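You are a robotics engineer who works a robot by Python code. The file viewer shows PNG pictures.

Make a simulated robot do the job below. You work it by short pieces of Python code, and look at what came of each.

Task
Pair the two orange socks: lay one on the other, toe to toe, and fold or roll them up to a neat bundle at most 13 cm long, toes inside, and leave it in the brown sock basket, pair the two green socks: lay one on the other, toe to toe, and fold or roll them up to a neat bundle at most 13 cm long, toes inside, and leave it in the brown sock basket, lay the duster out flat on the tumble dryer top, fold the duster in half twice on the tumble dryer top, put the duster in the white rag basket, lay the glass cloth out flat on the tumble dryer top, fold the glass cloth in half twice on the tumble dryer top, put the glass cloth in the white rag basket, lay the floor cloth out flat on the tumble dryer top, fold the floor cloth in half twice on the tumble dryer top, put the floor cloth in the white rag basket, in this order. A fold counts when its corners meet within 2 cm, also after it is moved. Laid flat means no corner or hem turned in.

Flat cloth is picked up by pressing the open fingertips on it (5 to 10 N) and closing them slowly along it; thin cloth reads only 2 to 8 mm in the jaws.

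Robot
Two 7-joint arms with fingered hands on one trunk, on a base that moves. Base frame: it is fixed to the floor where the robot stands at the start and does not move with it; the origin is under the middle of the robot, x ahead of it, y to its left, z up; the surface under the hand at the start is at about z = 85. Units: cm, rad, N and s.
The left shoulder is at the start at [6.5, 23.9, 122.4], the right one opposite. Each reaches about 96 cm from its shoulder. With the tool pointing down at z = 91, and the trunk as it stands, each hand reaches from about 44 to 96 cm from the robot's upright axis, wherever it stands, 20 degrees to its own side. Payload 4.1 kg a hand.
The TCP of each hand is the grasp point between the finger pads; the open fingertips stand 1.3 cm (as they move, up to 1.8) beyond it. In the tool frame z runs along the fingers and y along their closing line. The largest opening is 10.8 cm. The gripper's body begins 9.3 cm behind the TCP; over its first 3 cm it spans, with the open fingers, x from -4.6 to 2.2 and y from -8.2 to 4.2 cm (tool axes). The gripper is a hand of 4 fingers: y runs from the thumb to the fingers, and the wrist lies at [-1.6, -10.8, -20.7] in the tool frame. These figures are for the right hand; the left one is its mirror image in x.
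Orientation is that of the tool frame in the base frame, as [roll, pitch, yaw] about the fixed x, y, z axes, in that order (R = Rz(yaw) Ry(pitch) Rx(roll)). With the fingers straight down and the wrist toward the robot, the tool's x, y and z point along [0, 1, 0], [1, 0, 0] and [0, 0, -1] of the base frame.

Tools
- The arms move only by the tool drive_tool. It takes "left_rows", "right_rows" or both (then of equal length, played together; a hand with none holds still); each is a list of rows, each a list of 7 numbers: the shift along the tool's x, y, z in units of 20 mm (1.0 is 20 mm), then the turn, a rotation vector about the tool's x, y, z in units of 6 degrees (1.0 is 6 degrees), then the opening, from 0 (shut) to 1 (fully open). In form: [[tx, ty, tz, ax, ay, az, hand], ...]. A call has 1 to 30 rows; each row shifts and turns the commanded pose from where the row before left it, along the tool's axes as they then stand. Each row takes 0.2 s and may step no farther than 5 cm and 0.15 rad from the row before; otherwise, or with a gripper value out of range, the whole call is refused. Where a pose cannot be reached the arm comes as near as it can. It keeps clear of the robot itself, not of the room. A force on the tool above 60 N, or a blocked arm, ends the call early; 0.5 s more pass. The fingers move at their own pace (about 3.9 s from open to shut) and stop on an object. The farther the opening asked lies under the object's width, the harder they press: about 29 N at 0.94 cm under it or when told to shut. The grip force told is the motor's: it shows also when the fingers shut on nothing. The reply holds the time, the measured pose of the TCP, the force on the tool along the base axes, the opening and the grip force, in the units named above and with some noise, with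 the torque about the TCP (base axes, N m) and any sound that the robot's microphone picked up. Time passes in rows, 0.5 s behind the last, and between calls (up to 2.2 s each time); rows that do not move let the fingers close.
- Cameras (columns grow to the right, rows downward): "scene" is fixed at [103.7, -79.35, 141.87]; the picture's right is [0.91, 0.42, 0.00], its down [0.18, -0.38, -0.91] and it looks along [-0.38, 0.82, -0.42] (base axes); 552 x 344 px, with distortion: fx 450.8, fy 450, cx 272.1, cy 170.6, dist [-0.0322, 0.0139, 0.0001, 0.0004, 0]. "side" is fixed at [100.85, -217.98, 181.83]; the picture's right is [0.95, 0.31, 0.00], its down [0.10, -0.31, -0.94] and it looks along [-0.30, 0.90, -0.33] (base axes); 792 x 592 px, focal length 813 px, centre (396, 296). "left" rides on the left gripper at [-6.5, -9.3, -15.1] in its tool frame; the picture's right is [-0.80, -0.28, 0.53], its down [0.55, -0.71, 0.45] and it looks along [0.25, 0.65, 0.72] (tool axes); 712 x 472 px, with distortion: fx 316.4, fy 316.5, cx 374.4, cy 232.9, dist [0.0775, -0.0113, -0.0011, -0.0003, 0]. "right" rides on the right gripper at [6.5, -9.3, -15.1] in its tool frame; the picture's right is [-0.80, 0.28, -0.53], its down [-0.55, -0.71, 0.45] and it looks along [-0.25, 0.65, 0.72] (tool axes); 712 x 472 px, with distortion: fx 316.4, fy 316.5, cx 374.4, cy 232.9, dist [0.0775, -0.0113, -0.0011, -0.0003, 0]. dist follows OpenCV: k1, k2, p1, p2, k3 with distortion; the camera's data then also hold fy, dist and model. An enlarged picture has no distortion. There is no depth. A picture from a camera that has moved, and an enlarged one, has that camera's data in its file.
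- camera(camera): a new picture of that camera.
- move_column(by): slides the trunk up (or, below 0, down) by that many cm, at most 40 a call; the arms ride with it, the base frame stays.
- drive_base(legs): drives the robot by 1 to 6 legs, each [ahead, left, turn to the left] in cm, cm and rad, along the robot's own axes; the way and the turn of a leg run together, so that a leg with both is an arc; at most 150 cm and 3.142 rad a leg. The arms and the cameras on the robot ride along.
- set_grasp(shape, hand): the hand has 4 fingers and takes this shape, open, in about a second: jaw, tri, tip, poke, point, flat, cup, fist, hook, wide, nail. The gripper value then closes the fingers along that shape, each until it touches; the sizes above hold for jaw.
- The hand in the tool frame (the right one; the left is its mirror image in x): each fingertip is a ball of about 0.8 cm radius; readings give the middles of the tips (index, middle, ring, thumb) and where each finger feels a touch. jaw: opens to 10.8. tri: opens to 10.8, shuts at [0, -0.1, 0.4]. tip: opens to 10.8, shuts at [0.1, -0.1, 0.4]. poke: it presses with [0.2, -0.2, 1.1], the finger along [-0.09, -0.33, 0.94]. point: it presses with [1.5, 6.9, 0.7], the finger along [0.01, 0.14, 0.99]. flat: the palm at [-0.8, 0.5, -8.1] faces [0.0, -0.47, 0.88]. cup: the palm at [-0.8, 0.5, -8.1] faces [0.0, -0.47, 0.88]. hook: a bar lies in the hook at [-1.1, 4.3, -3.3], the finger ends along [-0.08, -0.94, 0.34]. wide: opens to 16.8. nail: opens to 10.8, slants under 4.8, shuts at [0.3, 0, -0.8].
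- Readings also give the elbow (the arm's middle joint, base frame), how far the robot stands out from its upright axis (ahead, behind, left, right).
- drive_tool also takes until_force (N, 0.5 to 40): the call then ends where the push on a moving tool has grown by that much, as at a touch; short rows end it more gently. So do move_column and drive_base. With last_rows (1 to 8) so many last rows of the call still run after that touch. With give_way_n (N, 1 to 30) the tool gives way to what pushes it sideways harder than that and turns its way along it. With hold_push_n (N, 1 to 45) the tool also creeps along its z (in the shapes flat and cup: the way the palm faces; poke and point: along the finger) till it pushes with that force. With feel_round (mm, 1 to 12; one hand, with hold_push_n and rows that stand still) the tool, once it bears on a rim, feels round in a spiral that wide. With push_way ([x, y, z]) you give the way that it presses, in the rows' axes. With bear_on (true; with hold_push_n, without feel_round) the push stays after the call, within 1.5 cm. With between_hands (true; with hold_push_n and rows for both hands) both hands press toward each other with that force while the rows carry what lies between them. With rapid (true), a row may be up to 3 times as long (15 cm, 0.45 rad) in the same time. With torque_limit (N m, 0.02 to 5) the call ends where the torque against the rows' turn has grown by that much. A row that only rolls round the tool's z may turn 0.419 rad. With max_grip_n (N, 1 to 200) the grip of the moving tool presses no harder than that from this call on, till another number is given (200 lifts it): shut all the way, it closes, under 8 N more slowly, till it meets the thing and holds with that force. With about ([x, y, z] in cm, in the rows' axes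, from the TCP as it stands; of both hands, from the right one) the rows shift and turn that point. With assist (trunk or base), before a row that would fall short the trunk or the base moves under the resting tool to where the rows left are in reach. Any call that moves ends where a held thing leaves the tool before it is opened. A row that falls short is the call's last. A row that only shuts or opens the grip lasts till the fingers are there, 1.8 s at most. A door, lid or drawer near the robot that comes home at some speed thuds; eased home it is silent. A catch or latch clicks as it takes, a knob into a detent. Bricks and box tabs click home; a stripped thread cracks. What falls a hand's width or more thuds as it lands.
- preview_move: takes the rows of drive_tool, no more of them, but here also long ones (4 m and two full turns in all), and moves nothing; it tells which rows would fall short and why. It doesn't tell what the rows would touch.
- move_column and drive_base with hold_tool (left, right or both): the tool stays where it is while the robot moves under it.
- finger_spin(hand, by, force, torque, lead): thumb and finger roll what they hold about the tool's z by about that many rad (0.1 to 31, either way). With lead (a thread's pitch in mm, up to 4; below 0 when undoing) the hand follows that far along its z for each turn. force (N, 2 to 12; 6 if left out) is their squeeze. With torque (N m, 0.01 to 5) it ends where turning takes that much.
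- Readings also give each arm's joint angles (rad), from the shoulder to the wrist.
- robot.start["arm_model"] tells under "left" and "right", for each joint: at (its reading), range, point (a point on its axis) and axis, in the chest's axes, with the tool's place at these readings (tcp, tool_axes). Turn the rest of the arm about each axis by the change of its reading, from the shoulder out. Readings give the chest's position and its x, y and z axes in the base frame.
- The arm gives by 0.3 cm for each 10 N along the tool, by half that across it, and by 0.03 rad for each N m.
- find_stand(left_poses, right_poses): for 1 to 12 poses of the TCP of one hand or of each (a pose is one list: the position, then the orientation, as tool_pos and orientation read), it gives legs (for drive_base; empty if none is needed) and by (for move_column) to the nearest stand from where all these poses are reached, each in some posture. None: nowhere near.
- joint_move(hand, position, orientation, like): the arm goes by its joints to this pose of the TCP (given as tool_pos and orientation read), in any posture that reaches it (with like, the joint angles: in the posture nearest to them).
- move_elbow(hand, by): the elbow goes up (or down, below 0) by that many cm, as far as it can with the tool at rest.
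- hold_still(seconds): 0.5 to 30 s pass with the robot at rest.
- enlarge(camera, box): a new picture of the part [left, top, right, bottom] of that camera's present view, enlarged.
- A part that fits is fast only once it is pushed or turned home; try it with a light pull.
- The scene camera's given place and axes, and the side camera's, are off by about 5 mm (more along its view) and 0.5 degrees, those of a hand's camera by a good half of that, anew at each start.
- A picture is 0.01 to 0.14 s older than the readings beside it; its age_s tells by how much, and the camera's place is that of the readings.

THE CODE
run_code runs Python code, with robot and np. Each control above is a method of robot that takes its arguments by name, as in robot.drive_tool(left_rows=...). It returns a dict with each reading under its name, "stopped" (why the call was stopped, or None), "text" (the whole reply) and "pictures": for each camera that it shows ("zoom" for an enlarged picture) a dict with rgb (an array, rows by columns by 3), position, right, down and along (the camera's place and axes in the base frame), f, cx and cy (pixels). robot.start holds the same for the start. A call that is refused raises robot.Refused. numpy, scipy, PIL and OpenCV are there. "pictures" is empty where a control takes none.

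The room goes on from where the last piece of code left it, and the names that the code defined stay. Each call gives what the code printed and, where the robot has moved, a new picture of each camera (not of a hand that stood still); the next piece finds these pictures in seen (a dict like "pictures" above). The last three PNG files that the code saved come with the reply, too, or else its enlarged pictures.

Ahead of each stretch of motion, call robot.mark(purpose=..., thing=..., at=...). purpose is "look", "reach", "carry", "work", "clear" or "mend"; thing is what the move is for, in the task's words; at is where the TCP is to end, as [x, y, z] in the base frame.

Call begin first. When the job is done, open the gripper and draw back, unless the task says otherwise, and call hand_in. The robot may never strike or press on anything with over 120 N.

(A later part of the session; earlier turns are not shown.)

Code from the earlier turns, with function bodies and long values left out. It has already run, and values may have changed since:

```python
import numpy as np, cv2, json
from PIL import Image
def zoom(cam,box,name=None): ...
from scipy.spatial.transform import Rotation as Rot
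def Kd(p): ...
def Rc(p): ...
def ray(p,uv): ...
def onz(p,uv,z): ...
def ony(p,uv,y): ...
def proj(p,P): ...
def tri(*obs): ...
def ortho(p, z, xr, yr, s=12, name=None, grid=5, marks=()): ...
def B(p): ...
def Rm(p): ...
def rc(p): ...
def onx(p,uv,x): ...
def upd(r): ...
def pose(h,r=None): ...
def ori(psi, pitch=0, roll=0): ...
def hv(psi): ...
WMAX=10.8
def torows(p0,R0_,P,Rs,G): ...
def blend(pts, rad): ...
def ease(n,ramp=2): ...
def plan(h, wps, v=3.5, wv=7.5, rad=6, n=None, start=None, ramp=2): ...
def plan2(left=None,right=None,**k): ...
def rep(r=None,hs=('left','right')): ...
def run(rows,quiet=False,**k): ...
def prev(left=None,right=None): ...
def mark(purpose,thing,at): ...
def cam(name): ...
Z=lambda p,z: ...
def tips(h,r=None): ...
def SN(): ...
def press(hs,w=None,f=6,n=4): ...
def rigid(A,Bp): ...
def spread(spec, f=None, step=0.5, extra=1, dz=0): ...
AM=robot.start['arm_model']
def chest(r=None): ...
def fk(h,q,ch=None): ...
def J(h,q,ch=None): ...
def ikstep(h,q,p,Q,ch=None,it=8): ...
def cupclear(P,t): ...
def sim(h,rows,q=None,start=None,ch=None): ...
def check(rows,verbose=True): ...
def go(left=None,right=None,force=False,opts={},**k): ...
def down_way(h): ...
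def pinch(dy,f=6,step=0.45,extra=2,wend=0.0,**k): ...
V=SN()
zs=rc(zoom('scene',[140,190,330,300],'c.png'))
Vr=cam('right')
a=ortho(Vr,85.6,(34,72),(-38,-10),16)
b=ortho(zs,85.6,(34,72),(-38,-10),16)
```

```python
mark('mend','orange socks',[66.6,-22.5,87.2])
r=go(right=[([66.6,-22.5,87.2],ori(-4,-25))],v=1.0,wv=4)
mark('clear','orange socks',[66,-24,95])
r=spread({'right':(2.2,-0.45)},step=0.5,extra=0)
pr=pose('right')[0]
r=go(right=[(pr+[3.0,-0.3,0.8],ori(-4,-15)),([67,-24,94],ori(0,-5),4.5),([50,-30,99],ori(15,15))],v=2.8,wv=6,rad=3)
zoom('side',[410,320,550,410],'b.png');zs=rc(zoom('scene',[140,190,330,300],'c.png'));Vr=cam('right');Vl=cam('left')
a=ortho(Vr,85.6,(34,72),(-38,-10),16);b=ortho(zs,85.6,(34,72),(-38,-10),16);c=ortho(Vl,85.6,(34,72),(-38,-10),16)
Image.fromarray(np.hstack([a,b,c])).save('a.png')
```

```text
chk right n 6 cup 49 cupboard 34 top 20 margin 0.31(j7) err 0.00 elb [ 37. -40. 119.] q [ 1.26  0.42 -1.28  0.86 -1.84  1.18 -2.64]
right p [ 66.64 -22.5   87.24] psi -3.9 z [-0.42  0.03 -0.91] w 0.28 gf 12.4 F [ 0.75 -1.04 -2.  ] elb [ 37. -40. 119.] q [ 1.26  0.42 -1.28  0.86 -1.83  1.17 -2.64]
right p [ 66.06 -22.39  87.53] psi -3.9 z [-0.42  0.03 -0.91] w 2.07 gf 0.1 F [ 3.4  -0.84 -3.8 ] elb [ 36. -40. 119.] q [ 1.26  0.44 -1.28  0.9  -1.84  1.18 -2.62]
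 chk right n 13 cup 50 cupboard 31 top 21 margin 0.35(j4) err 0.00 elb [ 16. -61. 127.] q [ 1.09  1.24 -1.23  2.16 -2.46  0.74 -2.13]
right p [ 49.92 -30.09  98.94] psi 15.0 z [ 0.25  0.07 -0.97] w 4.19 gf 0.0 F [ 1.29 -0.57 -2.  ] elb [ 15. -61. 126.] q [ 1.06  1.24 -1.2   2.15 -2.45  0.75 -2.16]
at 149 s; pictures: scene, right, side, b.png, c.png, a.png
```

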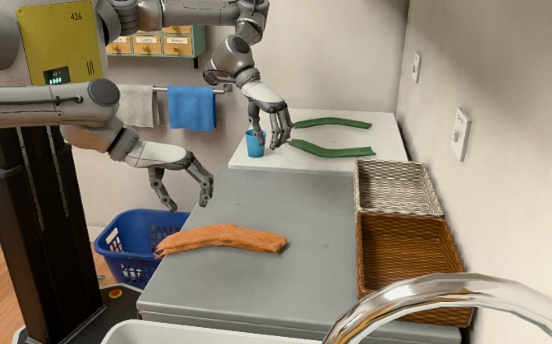

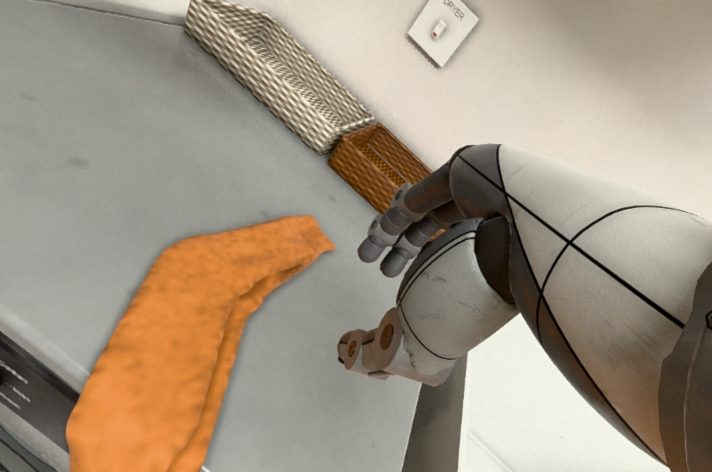

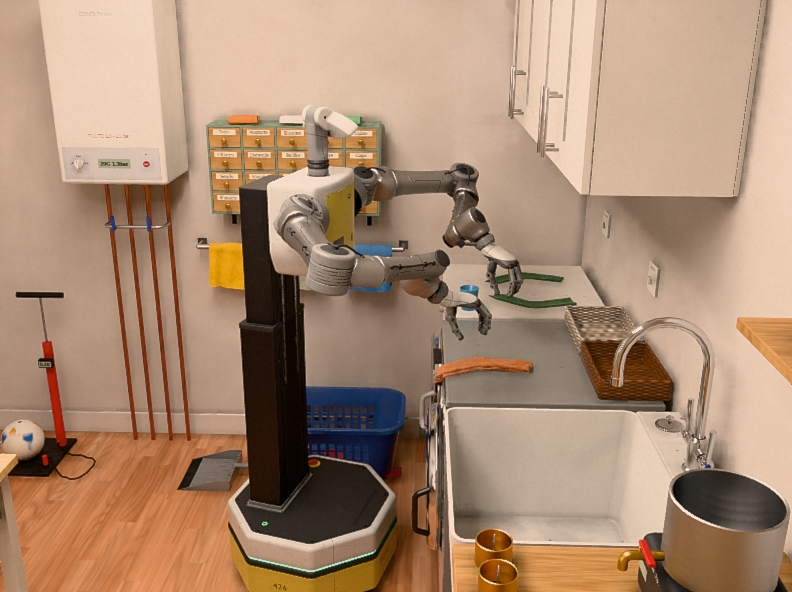

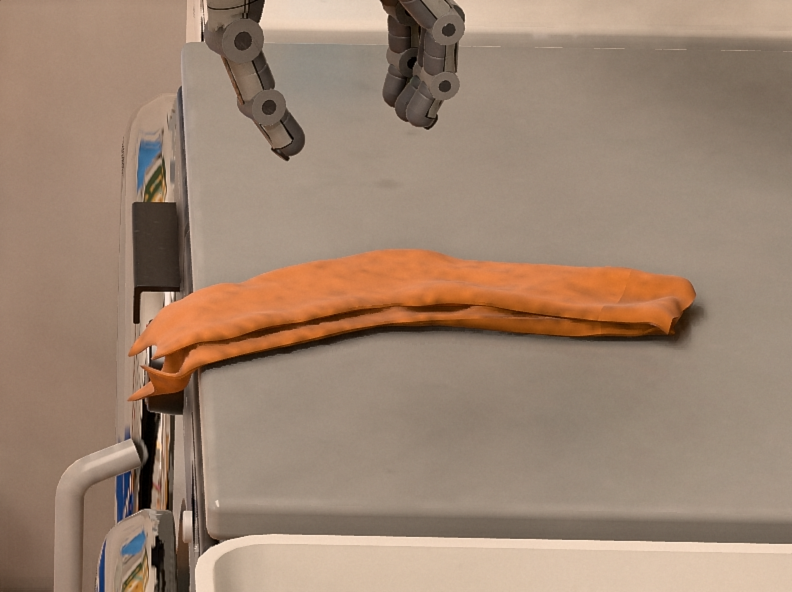

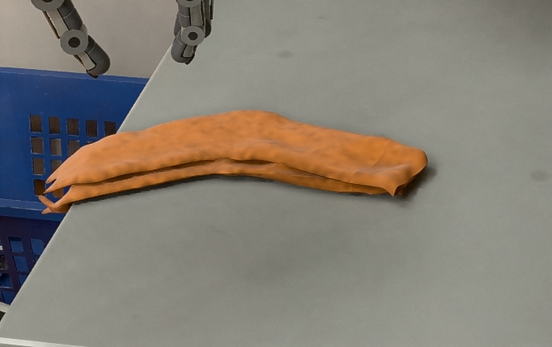

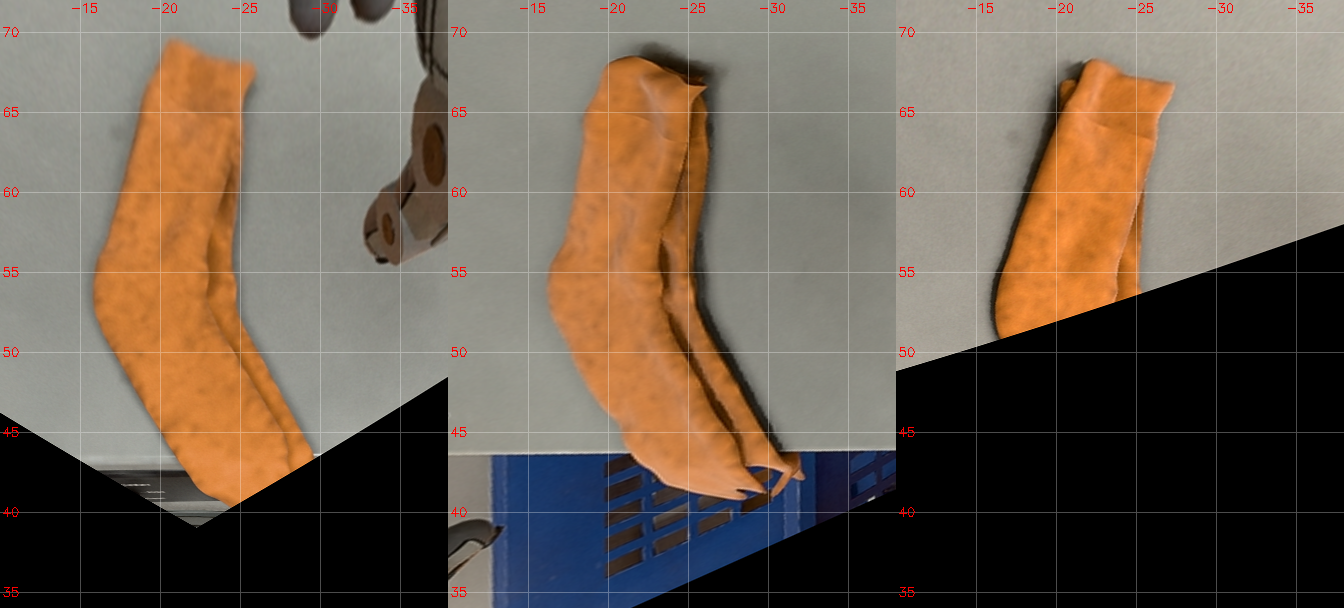

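```python
mark('reach','orange socks',[41,-27.2,85])
r=go(right=[([39,-31,95],ori(22,42),6),([35.3,-29.8,85.0],ori(25,62),6)],v=2.6,wv=7,rad=4)
zd=rc(zoom('side',[400,345,480,405],'b.png'));zs=rc(zoom('scene',[110,215,210,285],'c.png'));zr=rc(zoom('right',[260,150,520,440],'a.png'))
```

```text
chk right n 11 cup 62 cupboard 44 top 22 margin 0.00(j5) err 2.39 elb [-13. -52. 102.] q [-0.23  0.9  -0.5   1.84 -2.86 -0.59 -2.79]
NOT MOVED
at 149 s; pictures: scene, side, b.png, c.png, a.png
```

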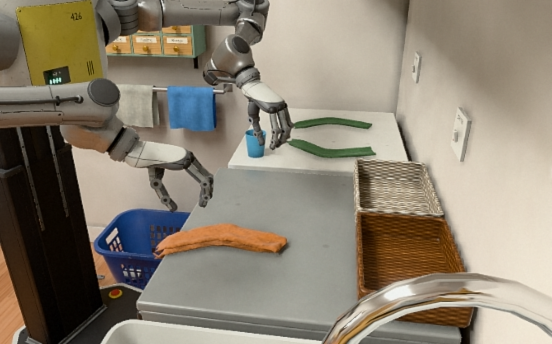

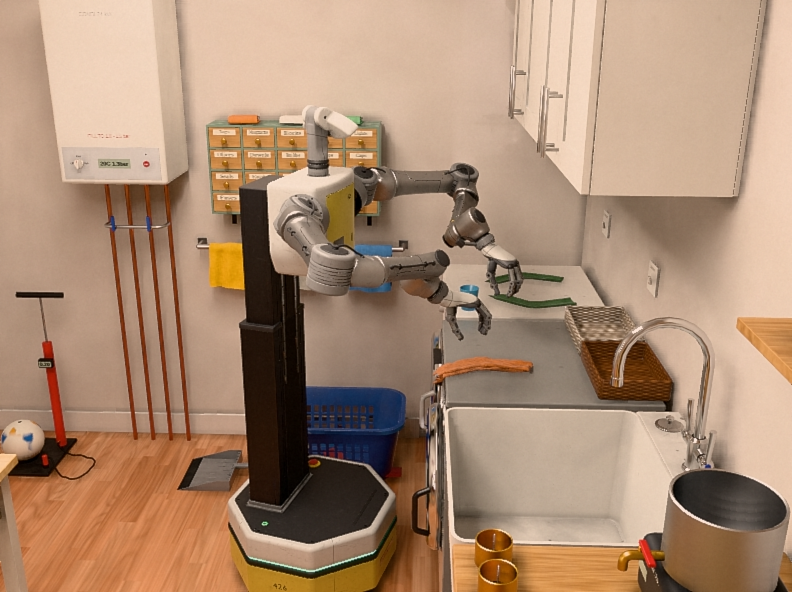

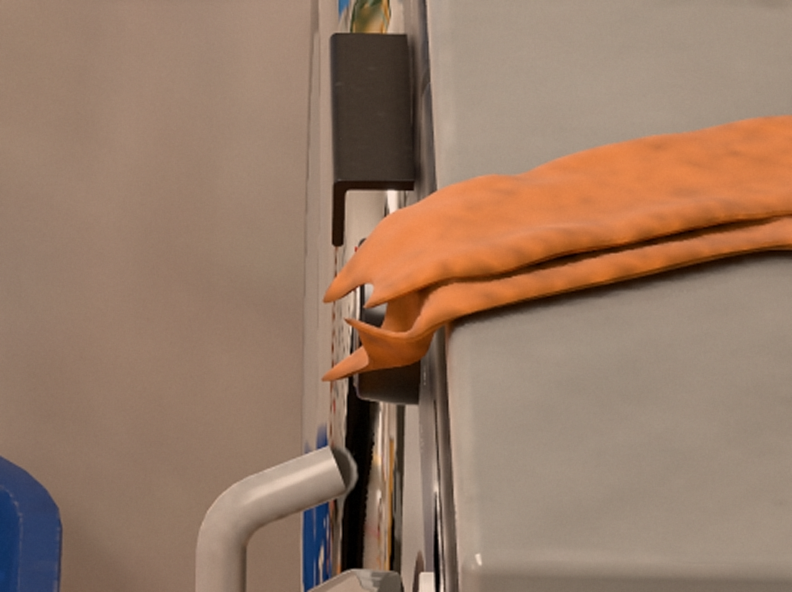

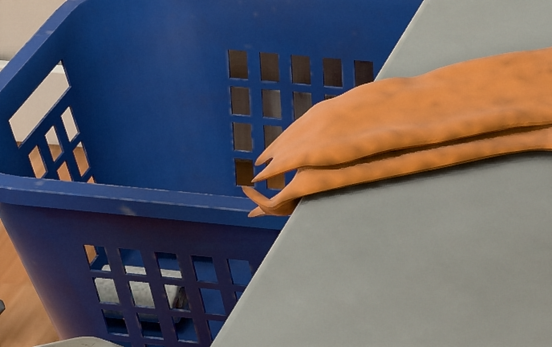

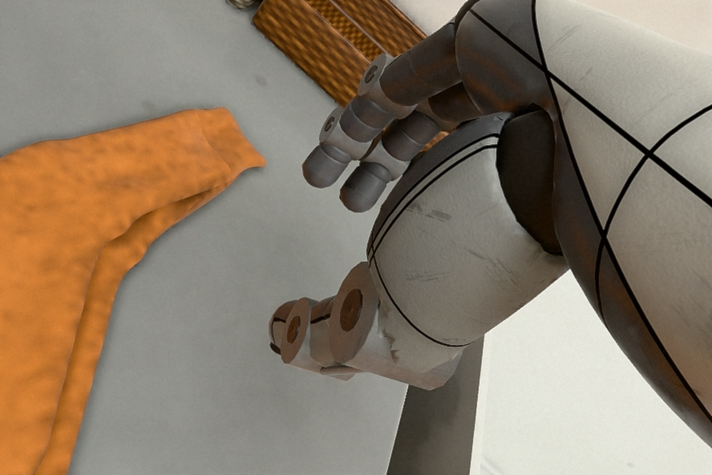

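```python
print(tri((zd,(324,302)),(zs,(255,165))),tri((zd,(366,305)),(zs,(252,181))),tri((zd,(345,320)),(zs,(243,187))),tri((zd,(323,380)),(zs,(249,216))))
for psi,pt in [(25,45),(15,45),(5,45),(15,55),(5,55),(25,35),(0,62)]:
    W=[([39,-31,95],ori(psi,pt*.65),6),([36,-29.5,85.5],ori(psi,pt),6),([41,-27.2,85],),([41,-27,87],),([47,-24,97],ori(psi,10)),([59,-21,89],ori(0,-35))]
    rows=plan('right',W,v=2.6,wv=7,rad=2)[0];o=sim('right',rows)
    qs=np.array([x[0] for x in o]);print(psi,pt,'err %.2f'%max(x[3] for x in o),'qmin',qs.min(0),'qmax',qs.max(0),'step %.2f'%np.abs(np.diff(qs,axis=0)).max())
zoom('scene',[90,200,200,300],'a.png');zoom('side',[295,380,415,490],'b.png');
```

```text
(array([ 39.57, -26.36,  84.5 ]), [0.59, 0.59]) (array([ 40.75, -29.22,  85.75]), [0.58, 0.58]) (array([ 40.16, -28.95,  85.16]), [0.57, 0.57]) (array([ 39.59, -27.66,  82.65]), [0.6, 0.6])
25 45 err 1.07 qmin [-0.15  0.42 -1.19  1.08 -2.86 -0.1  -2.69] qmax [ 1.09  1.4  -0.5   2.37 -2.07  1.55 -2.01] step 0.30
15 45 err 3.17 qmin [-0.31  0.29 -1.18  1.12 -2.86  0.04 -2.84] qmax [ 1.03  1.34 -0.33  2.44 -2.43  1.75 -1.95] step 0.34
5 45 err 6.12 qmin [-0.42  0.12 -1.18  1.19 -2.86  0.13 -3.  ] qmax [ 1.03  1.29 -0.18  2.51 -2.51  1.9  -1.9 ] step 0.38
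15 55 err 2.98 qmin [-0.34  0.26 -1.18  1.13 -2.86 -0.24 -2.92] qmax [ 1.02  1.32 -0.29  2.41 -2.47  1.77 -1.95] step 0.37
5 55 err 6.22 qmin [-0.45  0.11 -1.17  1.19 -2.86 -0.15 -3.  ] qmax [ 1.02  1.28 -0.18  2.48 -2.52  1.9  -1.91] step 0.42
25 35 err 0.94 qmin [-0.04  0.44 -1.2   1.08 -2.86  0.16 -2.65] qmax [ 1.12  1.43 -0.58  2.37 -2.02  1.52 -2.06] step 0.27
0 62 err 7.75 qmin [-0.49  0.1  -1.17  1.19 -2.86 -0.33 -3.  ] qmax [ 1.01  1.26 -0.11  2.49 -2.54  1.92 -1.92] step 0.44
at 149 s; pictures: a.png, b.png
```

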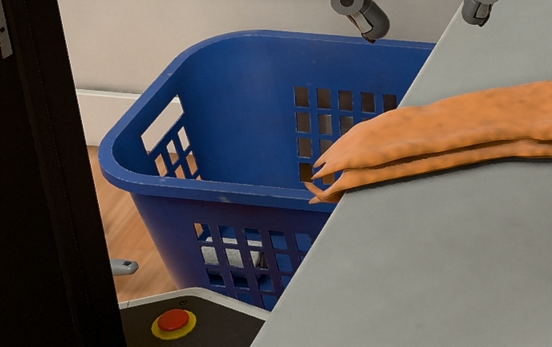

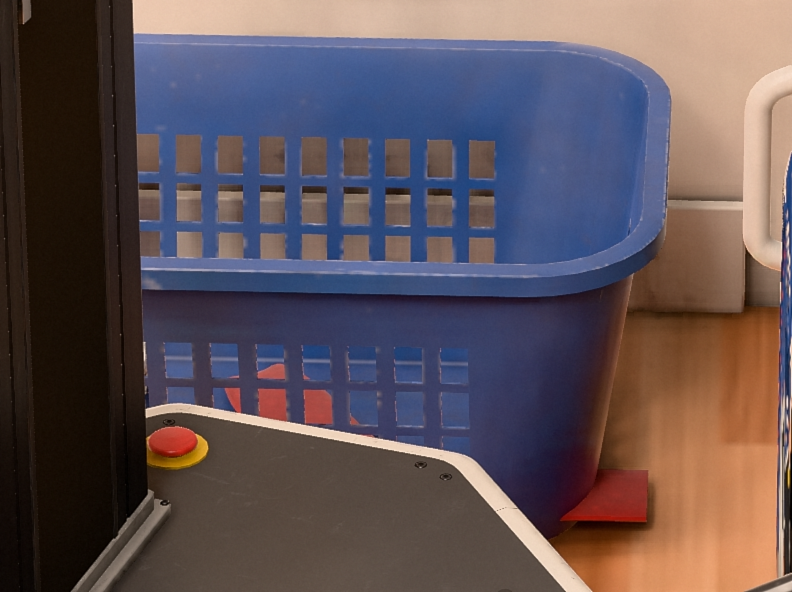

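```python
def ikstep(h,q,p,Q,ch=None,it=10):
    q=np.array(q,float); lim=np.array(AM[h]['range'])
    for _ in range(it):
        Jm,P,t,R=J(h,q,ch); e=np.r_[p-t,30*Rot.from_matrix(Q@R.T).as_rotvec()]
        free=np.ones(7)
        for k in range(2):
            Jf=Jm*free; dq=Jf.T@np.linalg.solve(Jf@Jf.T+1.0*np.eye(6),e)
            bad=((q+dq<lim[:,0])&(q<=lim[:,0]+1e-6))|((q+dq>lim[:,1])&(q>=lim[:,1]-1e-6))
            if not bad.any(): break
            free[bad]=0
        q=np.clip(q+dq,lim[:,0],lim[:,1])
    return q,np.linalg.norm(e)
d=hv(32); G0=np.array([42.8,-26.1,84.6])
mark('reach','orange socks',G0)
r=go(right=[([40,-30.5,94],ori(30,36),5),(G0-5*d+[0,0,0.6],ori(32,48),5)],v=2.4,wv=6,rad=4)
zd=rc(zoom('side',[400,335,480,405],'b.png'));zs=rc(zoom('scene',[110,205,210,285],'c.png'));zr=rc(zoom('right',[260,150,520,440],'a.png'))
```

```text
chk right n 11 cup 62 cupboard 43 top 18 margin 0.00(j5) err 0.00 elb [ -6. -57. 107.] q [ 0.01  1.06 -0.67  1.95 -2.86 -0.27 -2.63]
right p [ 38.62 -28.73  85.18] psi 31.8 z [ 0.63  0.4  -0.67] w 4.82 gf 0.0 F [ 1.71  0.56 -0.9 ] elb [ -5. -57. 107.] q [ 0.03  1.07 -0.7   1.93 -2.78 -0.3  -2.71]
at 151 s; pictures: scene, right, side, b.png, c.png, a.png
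```

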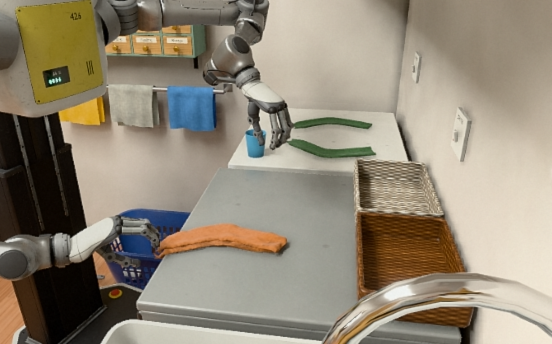

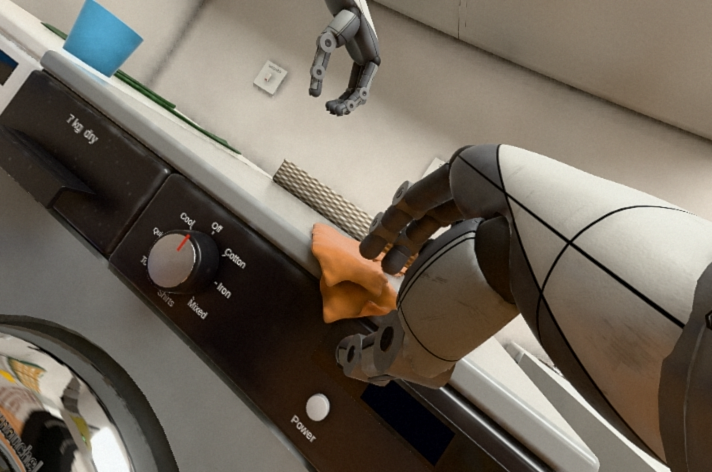

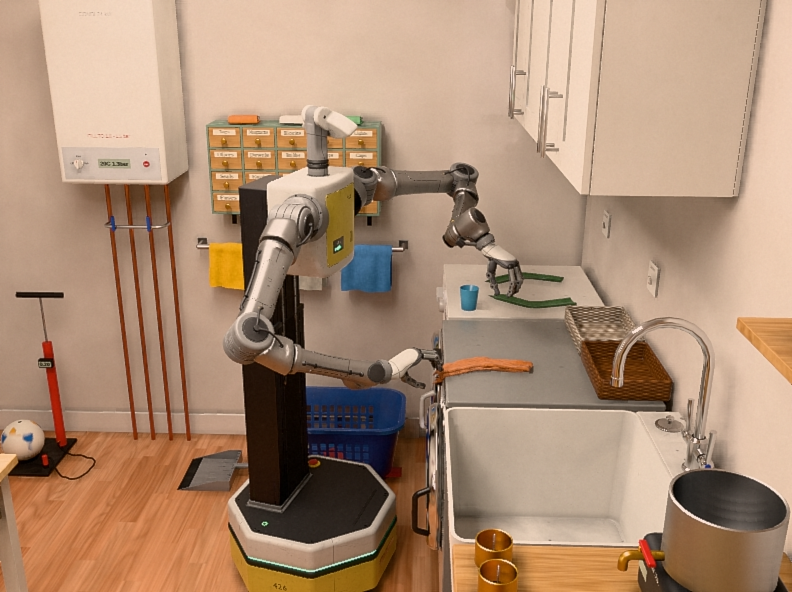

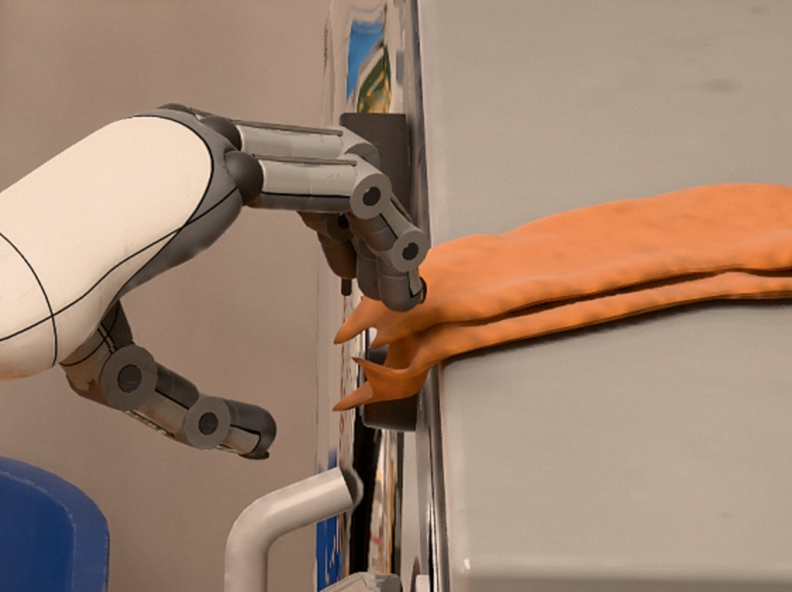

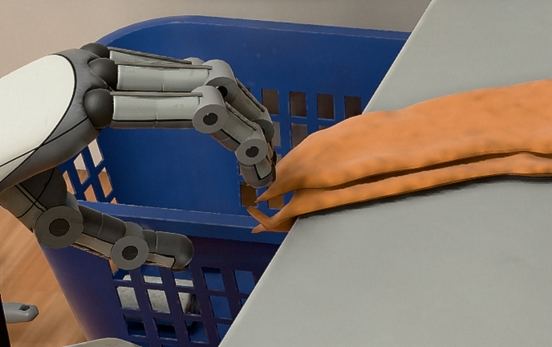

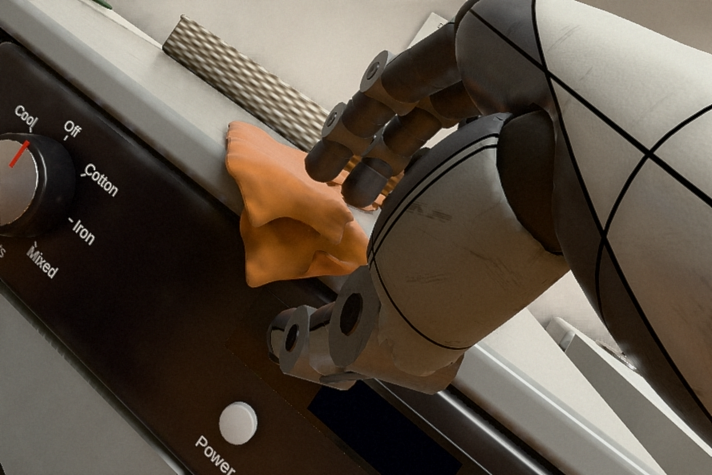

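```python
print('low tip',tri((zr,(250,285)),(zd,(333,408)),(zs,(252,231))),'up tip',tri((zr,(250,226)),(zd,(334,343)),(zs,(257,199))))
print('thumb',tips('right')[3],tri((zd,(252,428)),(zs,(177,250))))
print('power',onx(zr,(237,423),42))
G0=np.array([42.7,-25.6,84.3])
r=go(right=[(G0,)],v=1.2,opts=dict(until_force=6))
print(tips('right'))
zd=rc(zoom('side',[400,335,480,405],'b.png'));zr=rc(zoom('right',[260,150,520,440],'a.png'))
```

```text
low tip (array([ 39.42, -27.05,  82.28]), [0.14, 0.68, 0.57]) up tip (array([ 39.43, -25.87,  83.9 ]), [0.14, 0.89, 0.94])
thumb [ 37.12 -30.07  82.51] (array([ 36.89, -30.53,  83.31]), [0.59, 0.59])
power [ 42.   -29.17  76.61]
 chk right n 7 cup 63 cupboard 67 top 14 margin 0.06(j5) err 0.00 elb [ -1. -56. 104.] q [ 0.13  0.96 -0.75  1.87 -2.8  -0.22 -2.71]
right p [ 42.68 -25.62  84.26] psi 32.0 z [ 0.63  0.4  -0.67] w 4.82 gf 0.0 F [ 0.27 -1.63 -2.6 ] elb [ -1. -56. 104.] q [ 0.14  0.97 -0.78  1.86 -2.73 -0.24 -2.77]
[[ 44.31 -23.46  86.43]
 [ 45.25 -25.12  86.49]
 [ 46.03 -26.75  86.72]
 [ 41.18 -26.97  81.59]]
at 154 s; pictures: scene, right, side, b.png, a.png
```

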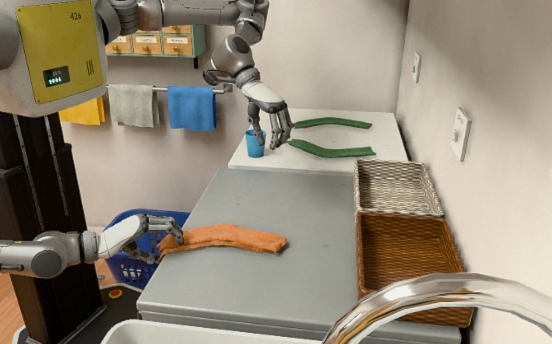

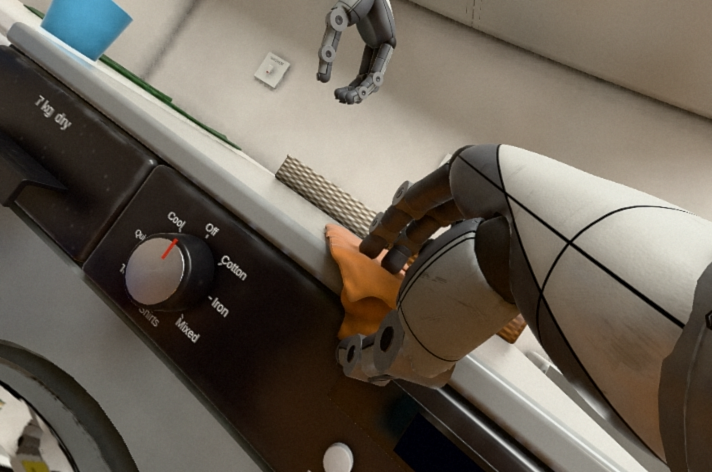

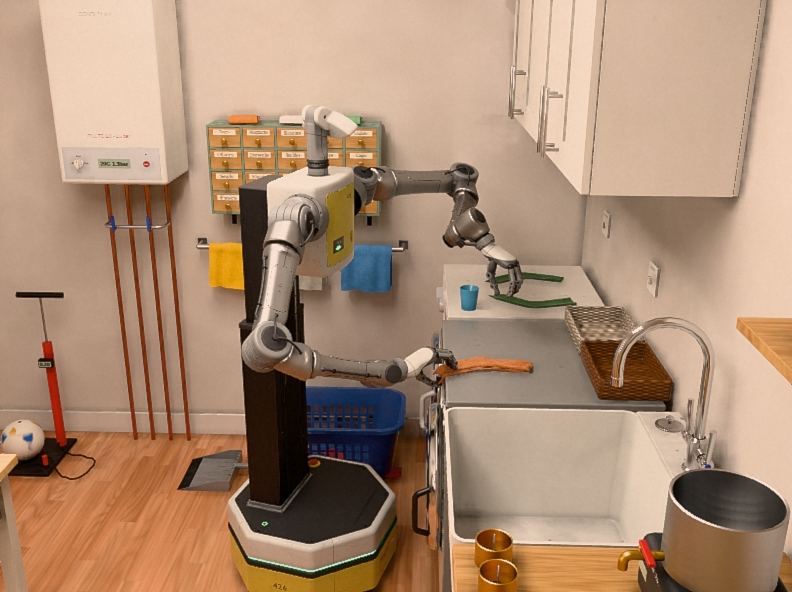

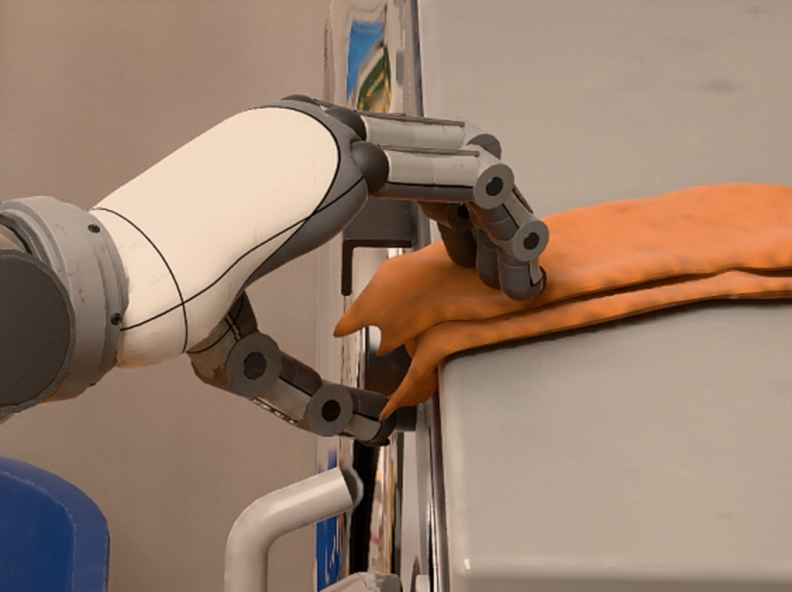

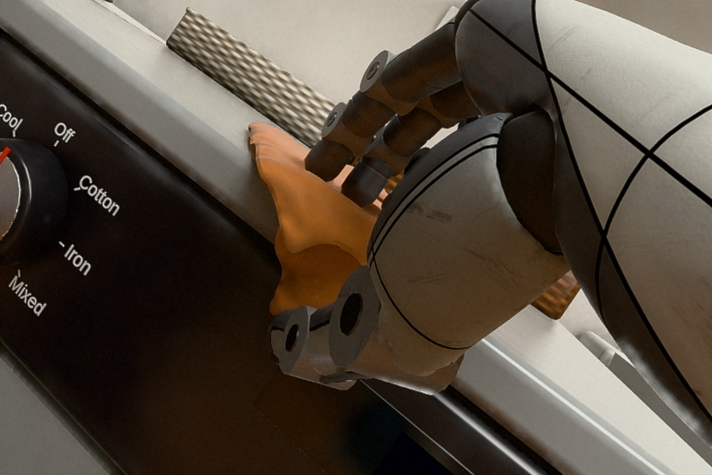

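```python
def rowsfrom(h,P,Q,W):
    p0,Q0=pose(h); return {h+'_rows':torows(p0,Q0,P,Q if isinstance(Q,list) else [Q]*len(P),[w/WMAX for w in W])}
p0,Q=pose('right');y=Q[:,1];T0=p0-(4.8/2+0.8)*y
Ws=list(np.linspace(4.8,0,11)[1:])+[0,0]
T1=T0+[-0.1,0.1,4.2];T2=T1+[1.5,1.0,0.7]
P=[]
for w in Ws:
    f=(4.8-w)/4.8; T_=T0+(T1-T0)*min(f/0.5,1)+(T2-T1)*max((f-0.5)/0.5,0); P.append(T_+(w/2+0.8)*y)
print(np.array(P))
mark('work','orange socks',P[-1])
r=run(rowsfrom('right',P,Q,Ws),max_grip_n=15)
zd=rc(zoom('side',[400,335,480,405],'b.png'));zr=rc(zoom('right',[260,150,520,440],'a.png'))
```

```text
[[ 42.53 -25.69  84.92]
 [ 42.37 -25.75  85.58]
 [ 42.21 -25.82  86.25]
 [ 42.06 -25.88  86.91]
 [ 41.9  -25.95  87.57]
 [ 42.06 -25.83  87.53]
 [ 42.23 -25.72  87.49]
 [ 42.39 -25.6   87.45]
 [ 42.56 -25.49  87.42]
 [ 42.72 -25.37  87.38]
 [ 42.72 -25.37  87.38]
 [ 42.72 -25.37  87.38]]
right p [ 42.72 -25.39  87.47] psi 32.0 z [ 0.63  0.4  -0.67] w 0.0 gf 5.1 F [ 0.27  0.24 -2.  ] elb [ -1. -57. 106.] q [ 0.14  1.01 -0.74  1.95 -2.69 -0.17 -2.77]
at 158 s; pictures: scene, right, side, b.png, a.png
```

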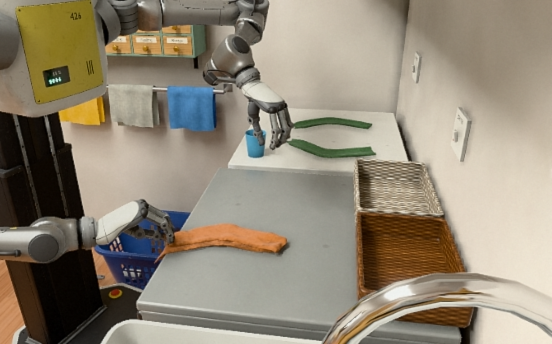

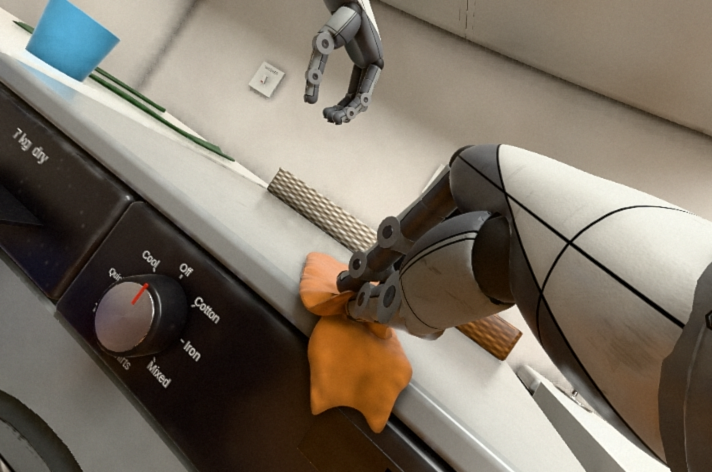

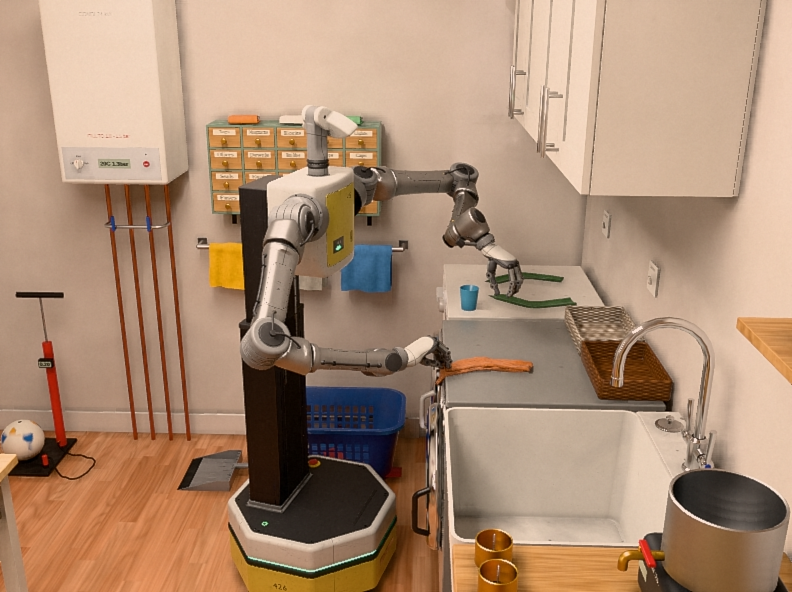

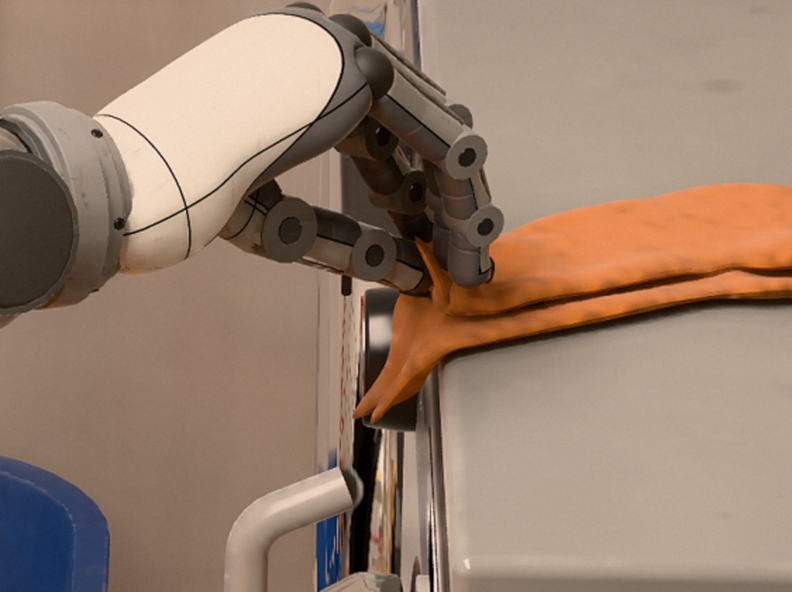

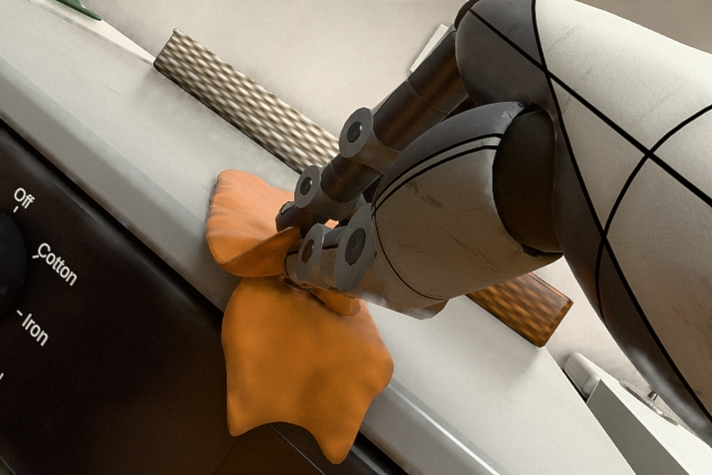

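```python
zs=rc(zoom('scene',[125,225,195,280],'c.png'));zd=rc(zoom('side',[415,355,465,400],'b.png'));zr=rc(zoom('right',[280,240,460,450],'a.png'))
```

```text
at 158 s; pictures: c.png, b.png, a.png
```

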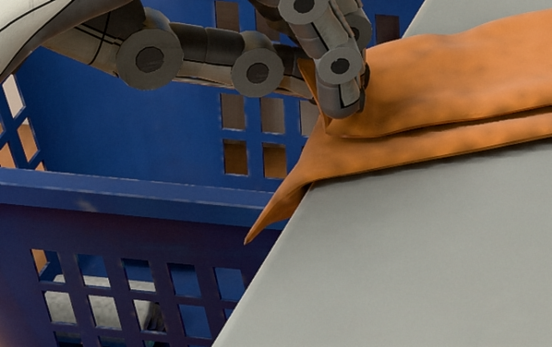

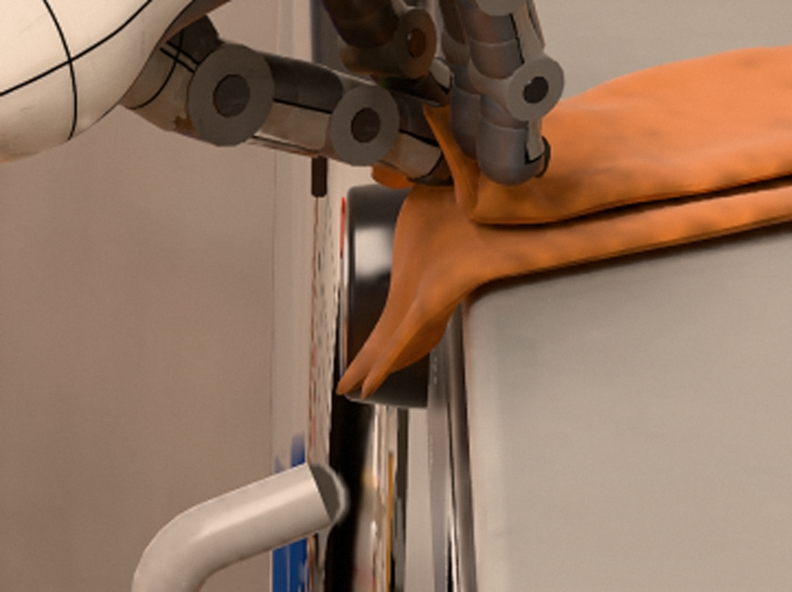

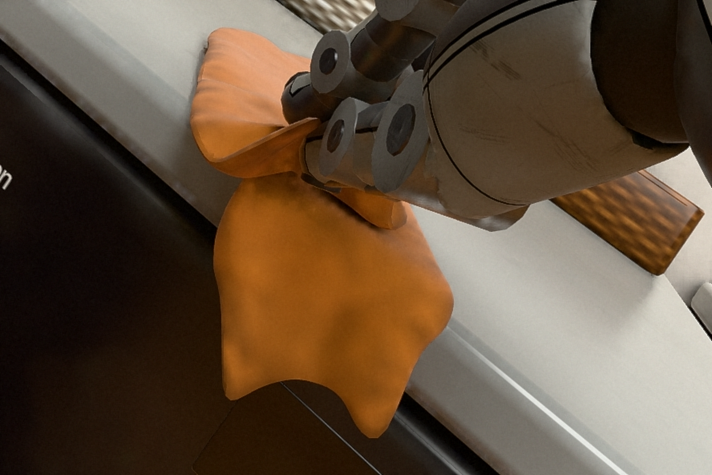

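```python
print(tri((zr,(232,399)),(zd,(338,392))),tri((zr,(374,437)),(zd,(364,396))))
print('notch',onx(zr,(300,380),41.0),'edge side cam',ony(zd,(468,310),-30))
print('ring',tips('right')[2],proj(zd,tips('right')[2]),'thumb',proj(zd,tips('right')[3]))
```

```text
(array([ 40.04, -26.81,  82.15]), [0.29, 0.29]) (array([ 40.57, -29.56,  83.35]), [0.31, 0.31])
notch [ 41.   -27.76  82.66] edge side cam [ 42.86 -30.    85.92]
ring [ 44.27 -27.66  87.53] [[535.4  196.54]] thumb [[445.69 200.64]]
at 158 s; pictures: none, as the robot has not moved
```

```python
Qs=ori(25,65)
def tcp_for_thumb(T,Q,w): return np.array(T,float)+(w/2+0.85)*Q[:,1]-0.3*Q[:,2]+0.04*w*Q[:,0]
mark('mend','orange socks',tcp_for_thumb([41.8,-27.4,80.5],Qs,7))
p0,Q=pose('right')
r=go(right=[(tcp_for_thumb([38.2,-28.4,85.6],ori(29,55),3),ori(29,55),3.0)],n=6)
r=go(right=[(tcp_for_thumb([38.0,-28.6,80.4],Qs,7),Qs,7.0)],n=8)
r=go(right=[(tcp_for_thumb([41.7,-27.4,80.5],Qs,7),Qs,7.0)],v=1.0,opts=dict(until_force=6))
print(tips('right'))
zd=rc(zoom('side',[400,335,480,405],'b.png'));zr=rc(zoom('right',[260,150,520,440],'a.png'))
```

```text
chk right n 6 cup 63 cupboard 65 top 16 margin 0.15(j5) err 0.00 elb [ -7. -56. 105.] q [-0.04  1.   -0.63  1.93 -2.71 -0.36 -2.83]
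right p [ 39.08 -27.77  87.61] psi 29.5 z [ 0.72  0.39 -0.57] w 3.08 gf 0.0 F [ 2.36  1.   -2.1 ] elb [ -7. -55. 105.] q [-0.04  1.   -0.63  1.93 -2.72 -0.37 -2.83]
 chk right n 8 cup 66 cupboard 68 top 18 margin 0.07(j5) err 0.00 elb [ -8. -51. 100.] q [-0.1   0.83 -0.6   1.74 -2.79 -0.62 -2.88]
right p [ 39.33 -27.59  84.49] psi 24.7 z [ 0.82  0.38 -0.43] w 6.96 gf 0.1 F [ 1.53 -0.84 -0.7 ] elb [ -8. -51. 100.] q [-0.1   0.83 -0.6   1.74 -2.79 -0.61 -2.88]
 chk right n 6 cup 63 cupboard 68 top 15 margin 0.07(j5) err 0.00 elb [ -5. -50.  99.] q [-0.02  0.78 -0.62  1.7  -2.8  -0.57 -2.87]
right p [ 43.04 -26.5   84.59] psi 25.0 z [ 0.82  0.38 -0.42] w 6.96 gf 0.0 F [ 0.19  0.67 -2.4 ] elb [ -5. -50.  99.] q [-0.03  0.78 -0.62  1.7  -2.79 -0.58 -2.87]
[[ 44.52 -24.83  88.27]
 [ 45.31 -26.48  88.25]
 [ 45.81 -28.12  88.44]
 [ 41.87 -27.63  80.54]]
at 164 s; pictures: scene, right, side, b.png, a.png
```

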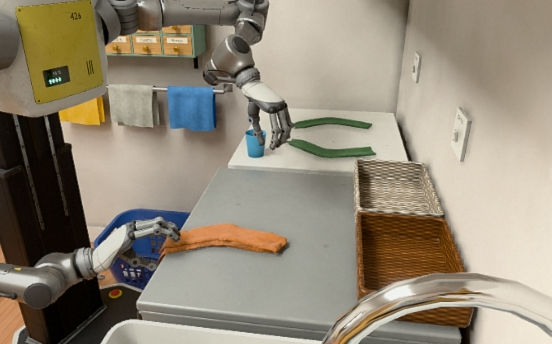

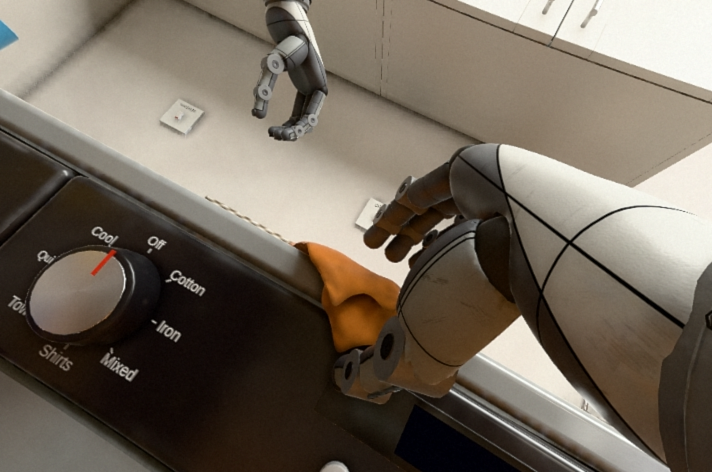

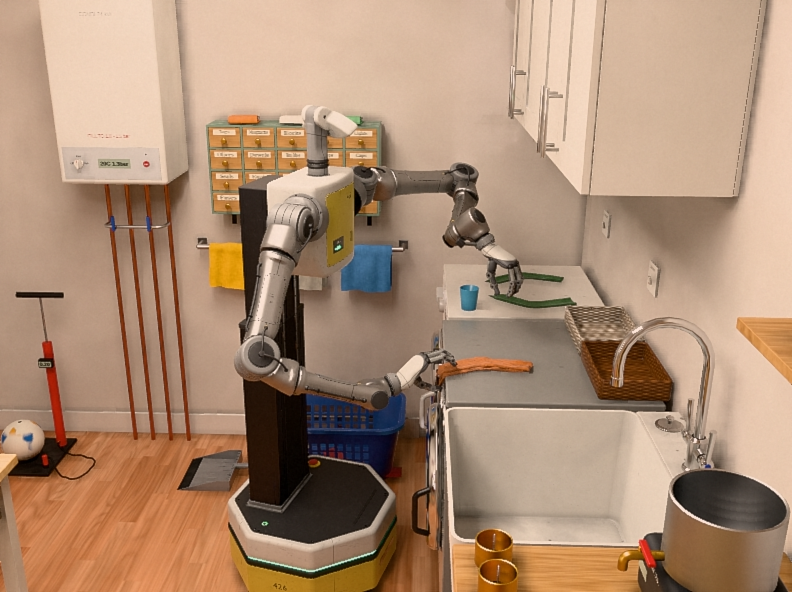

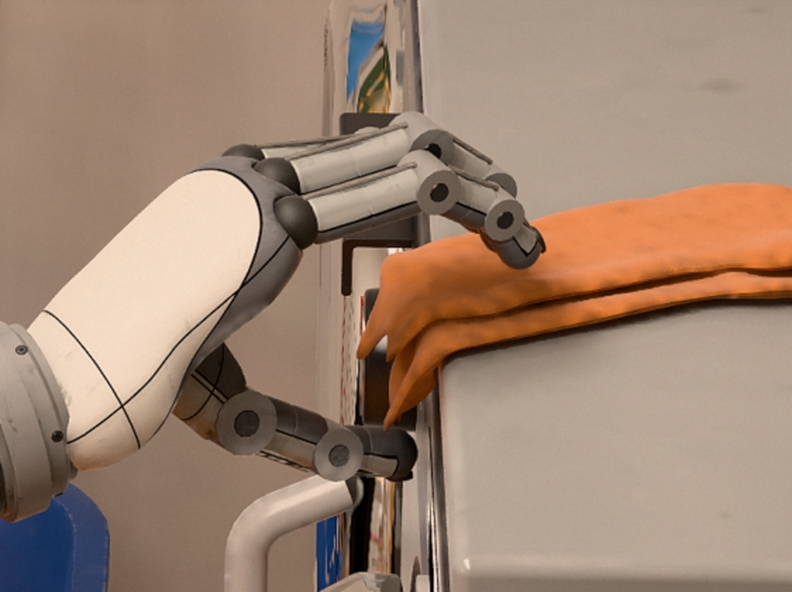

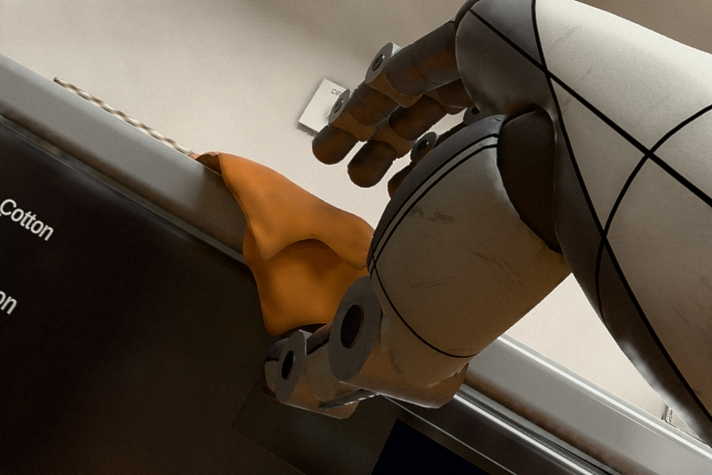

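```python
Ts=[[41.8,-27.3,81.0],[41.7,-27.1,81.5],[41.4,-27.1,82.0],[41.0,-27.1,82.6],[40.7,-27.1,83.2],[40.6,-27.1,83.8]]
Ws=[7,6.6,6.1,5.6,5.1,4.6]
r=run(rowsfrom('right',[tcp_for_thumb(T_,Qs,w) for T_,w in zip(Ts,Ws)],Qs,Ws))
print(tips('right'))
zd=rc(zoom('side',[400,335,480,405],'b.png'));zr=rc(zoom('right',[260,150,520,440],'a.png'))
```

```text
right p [ 41.44 -26.52  86.84] psi 25.4 z [ 0.82  0.39 -0.42] w 4.65 gf 0.1 F [ 2.65  0.19 -1.6 ] elb [ -7. -51. 100.] q [-0.06  0.83 -0.6   1.79 -2.77 -0.54 -2.88]
[[ 42.48 -24.99  89.37]
 [ 43.49 -26.68  89.56]
 [ 43.81 -28.52  89.57]
 [ 40.64 -27.18  84.13]]
at 166 s; pictures: scene, right, side, b.png, a.png
```

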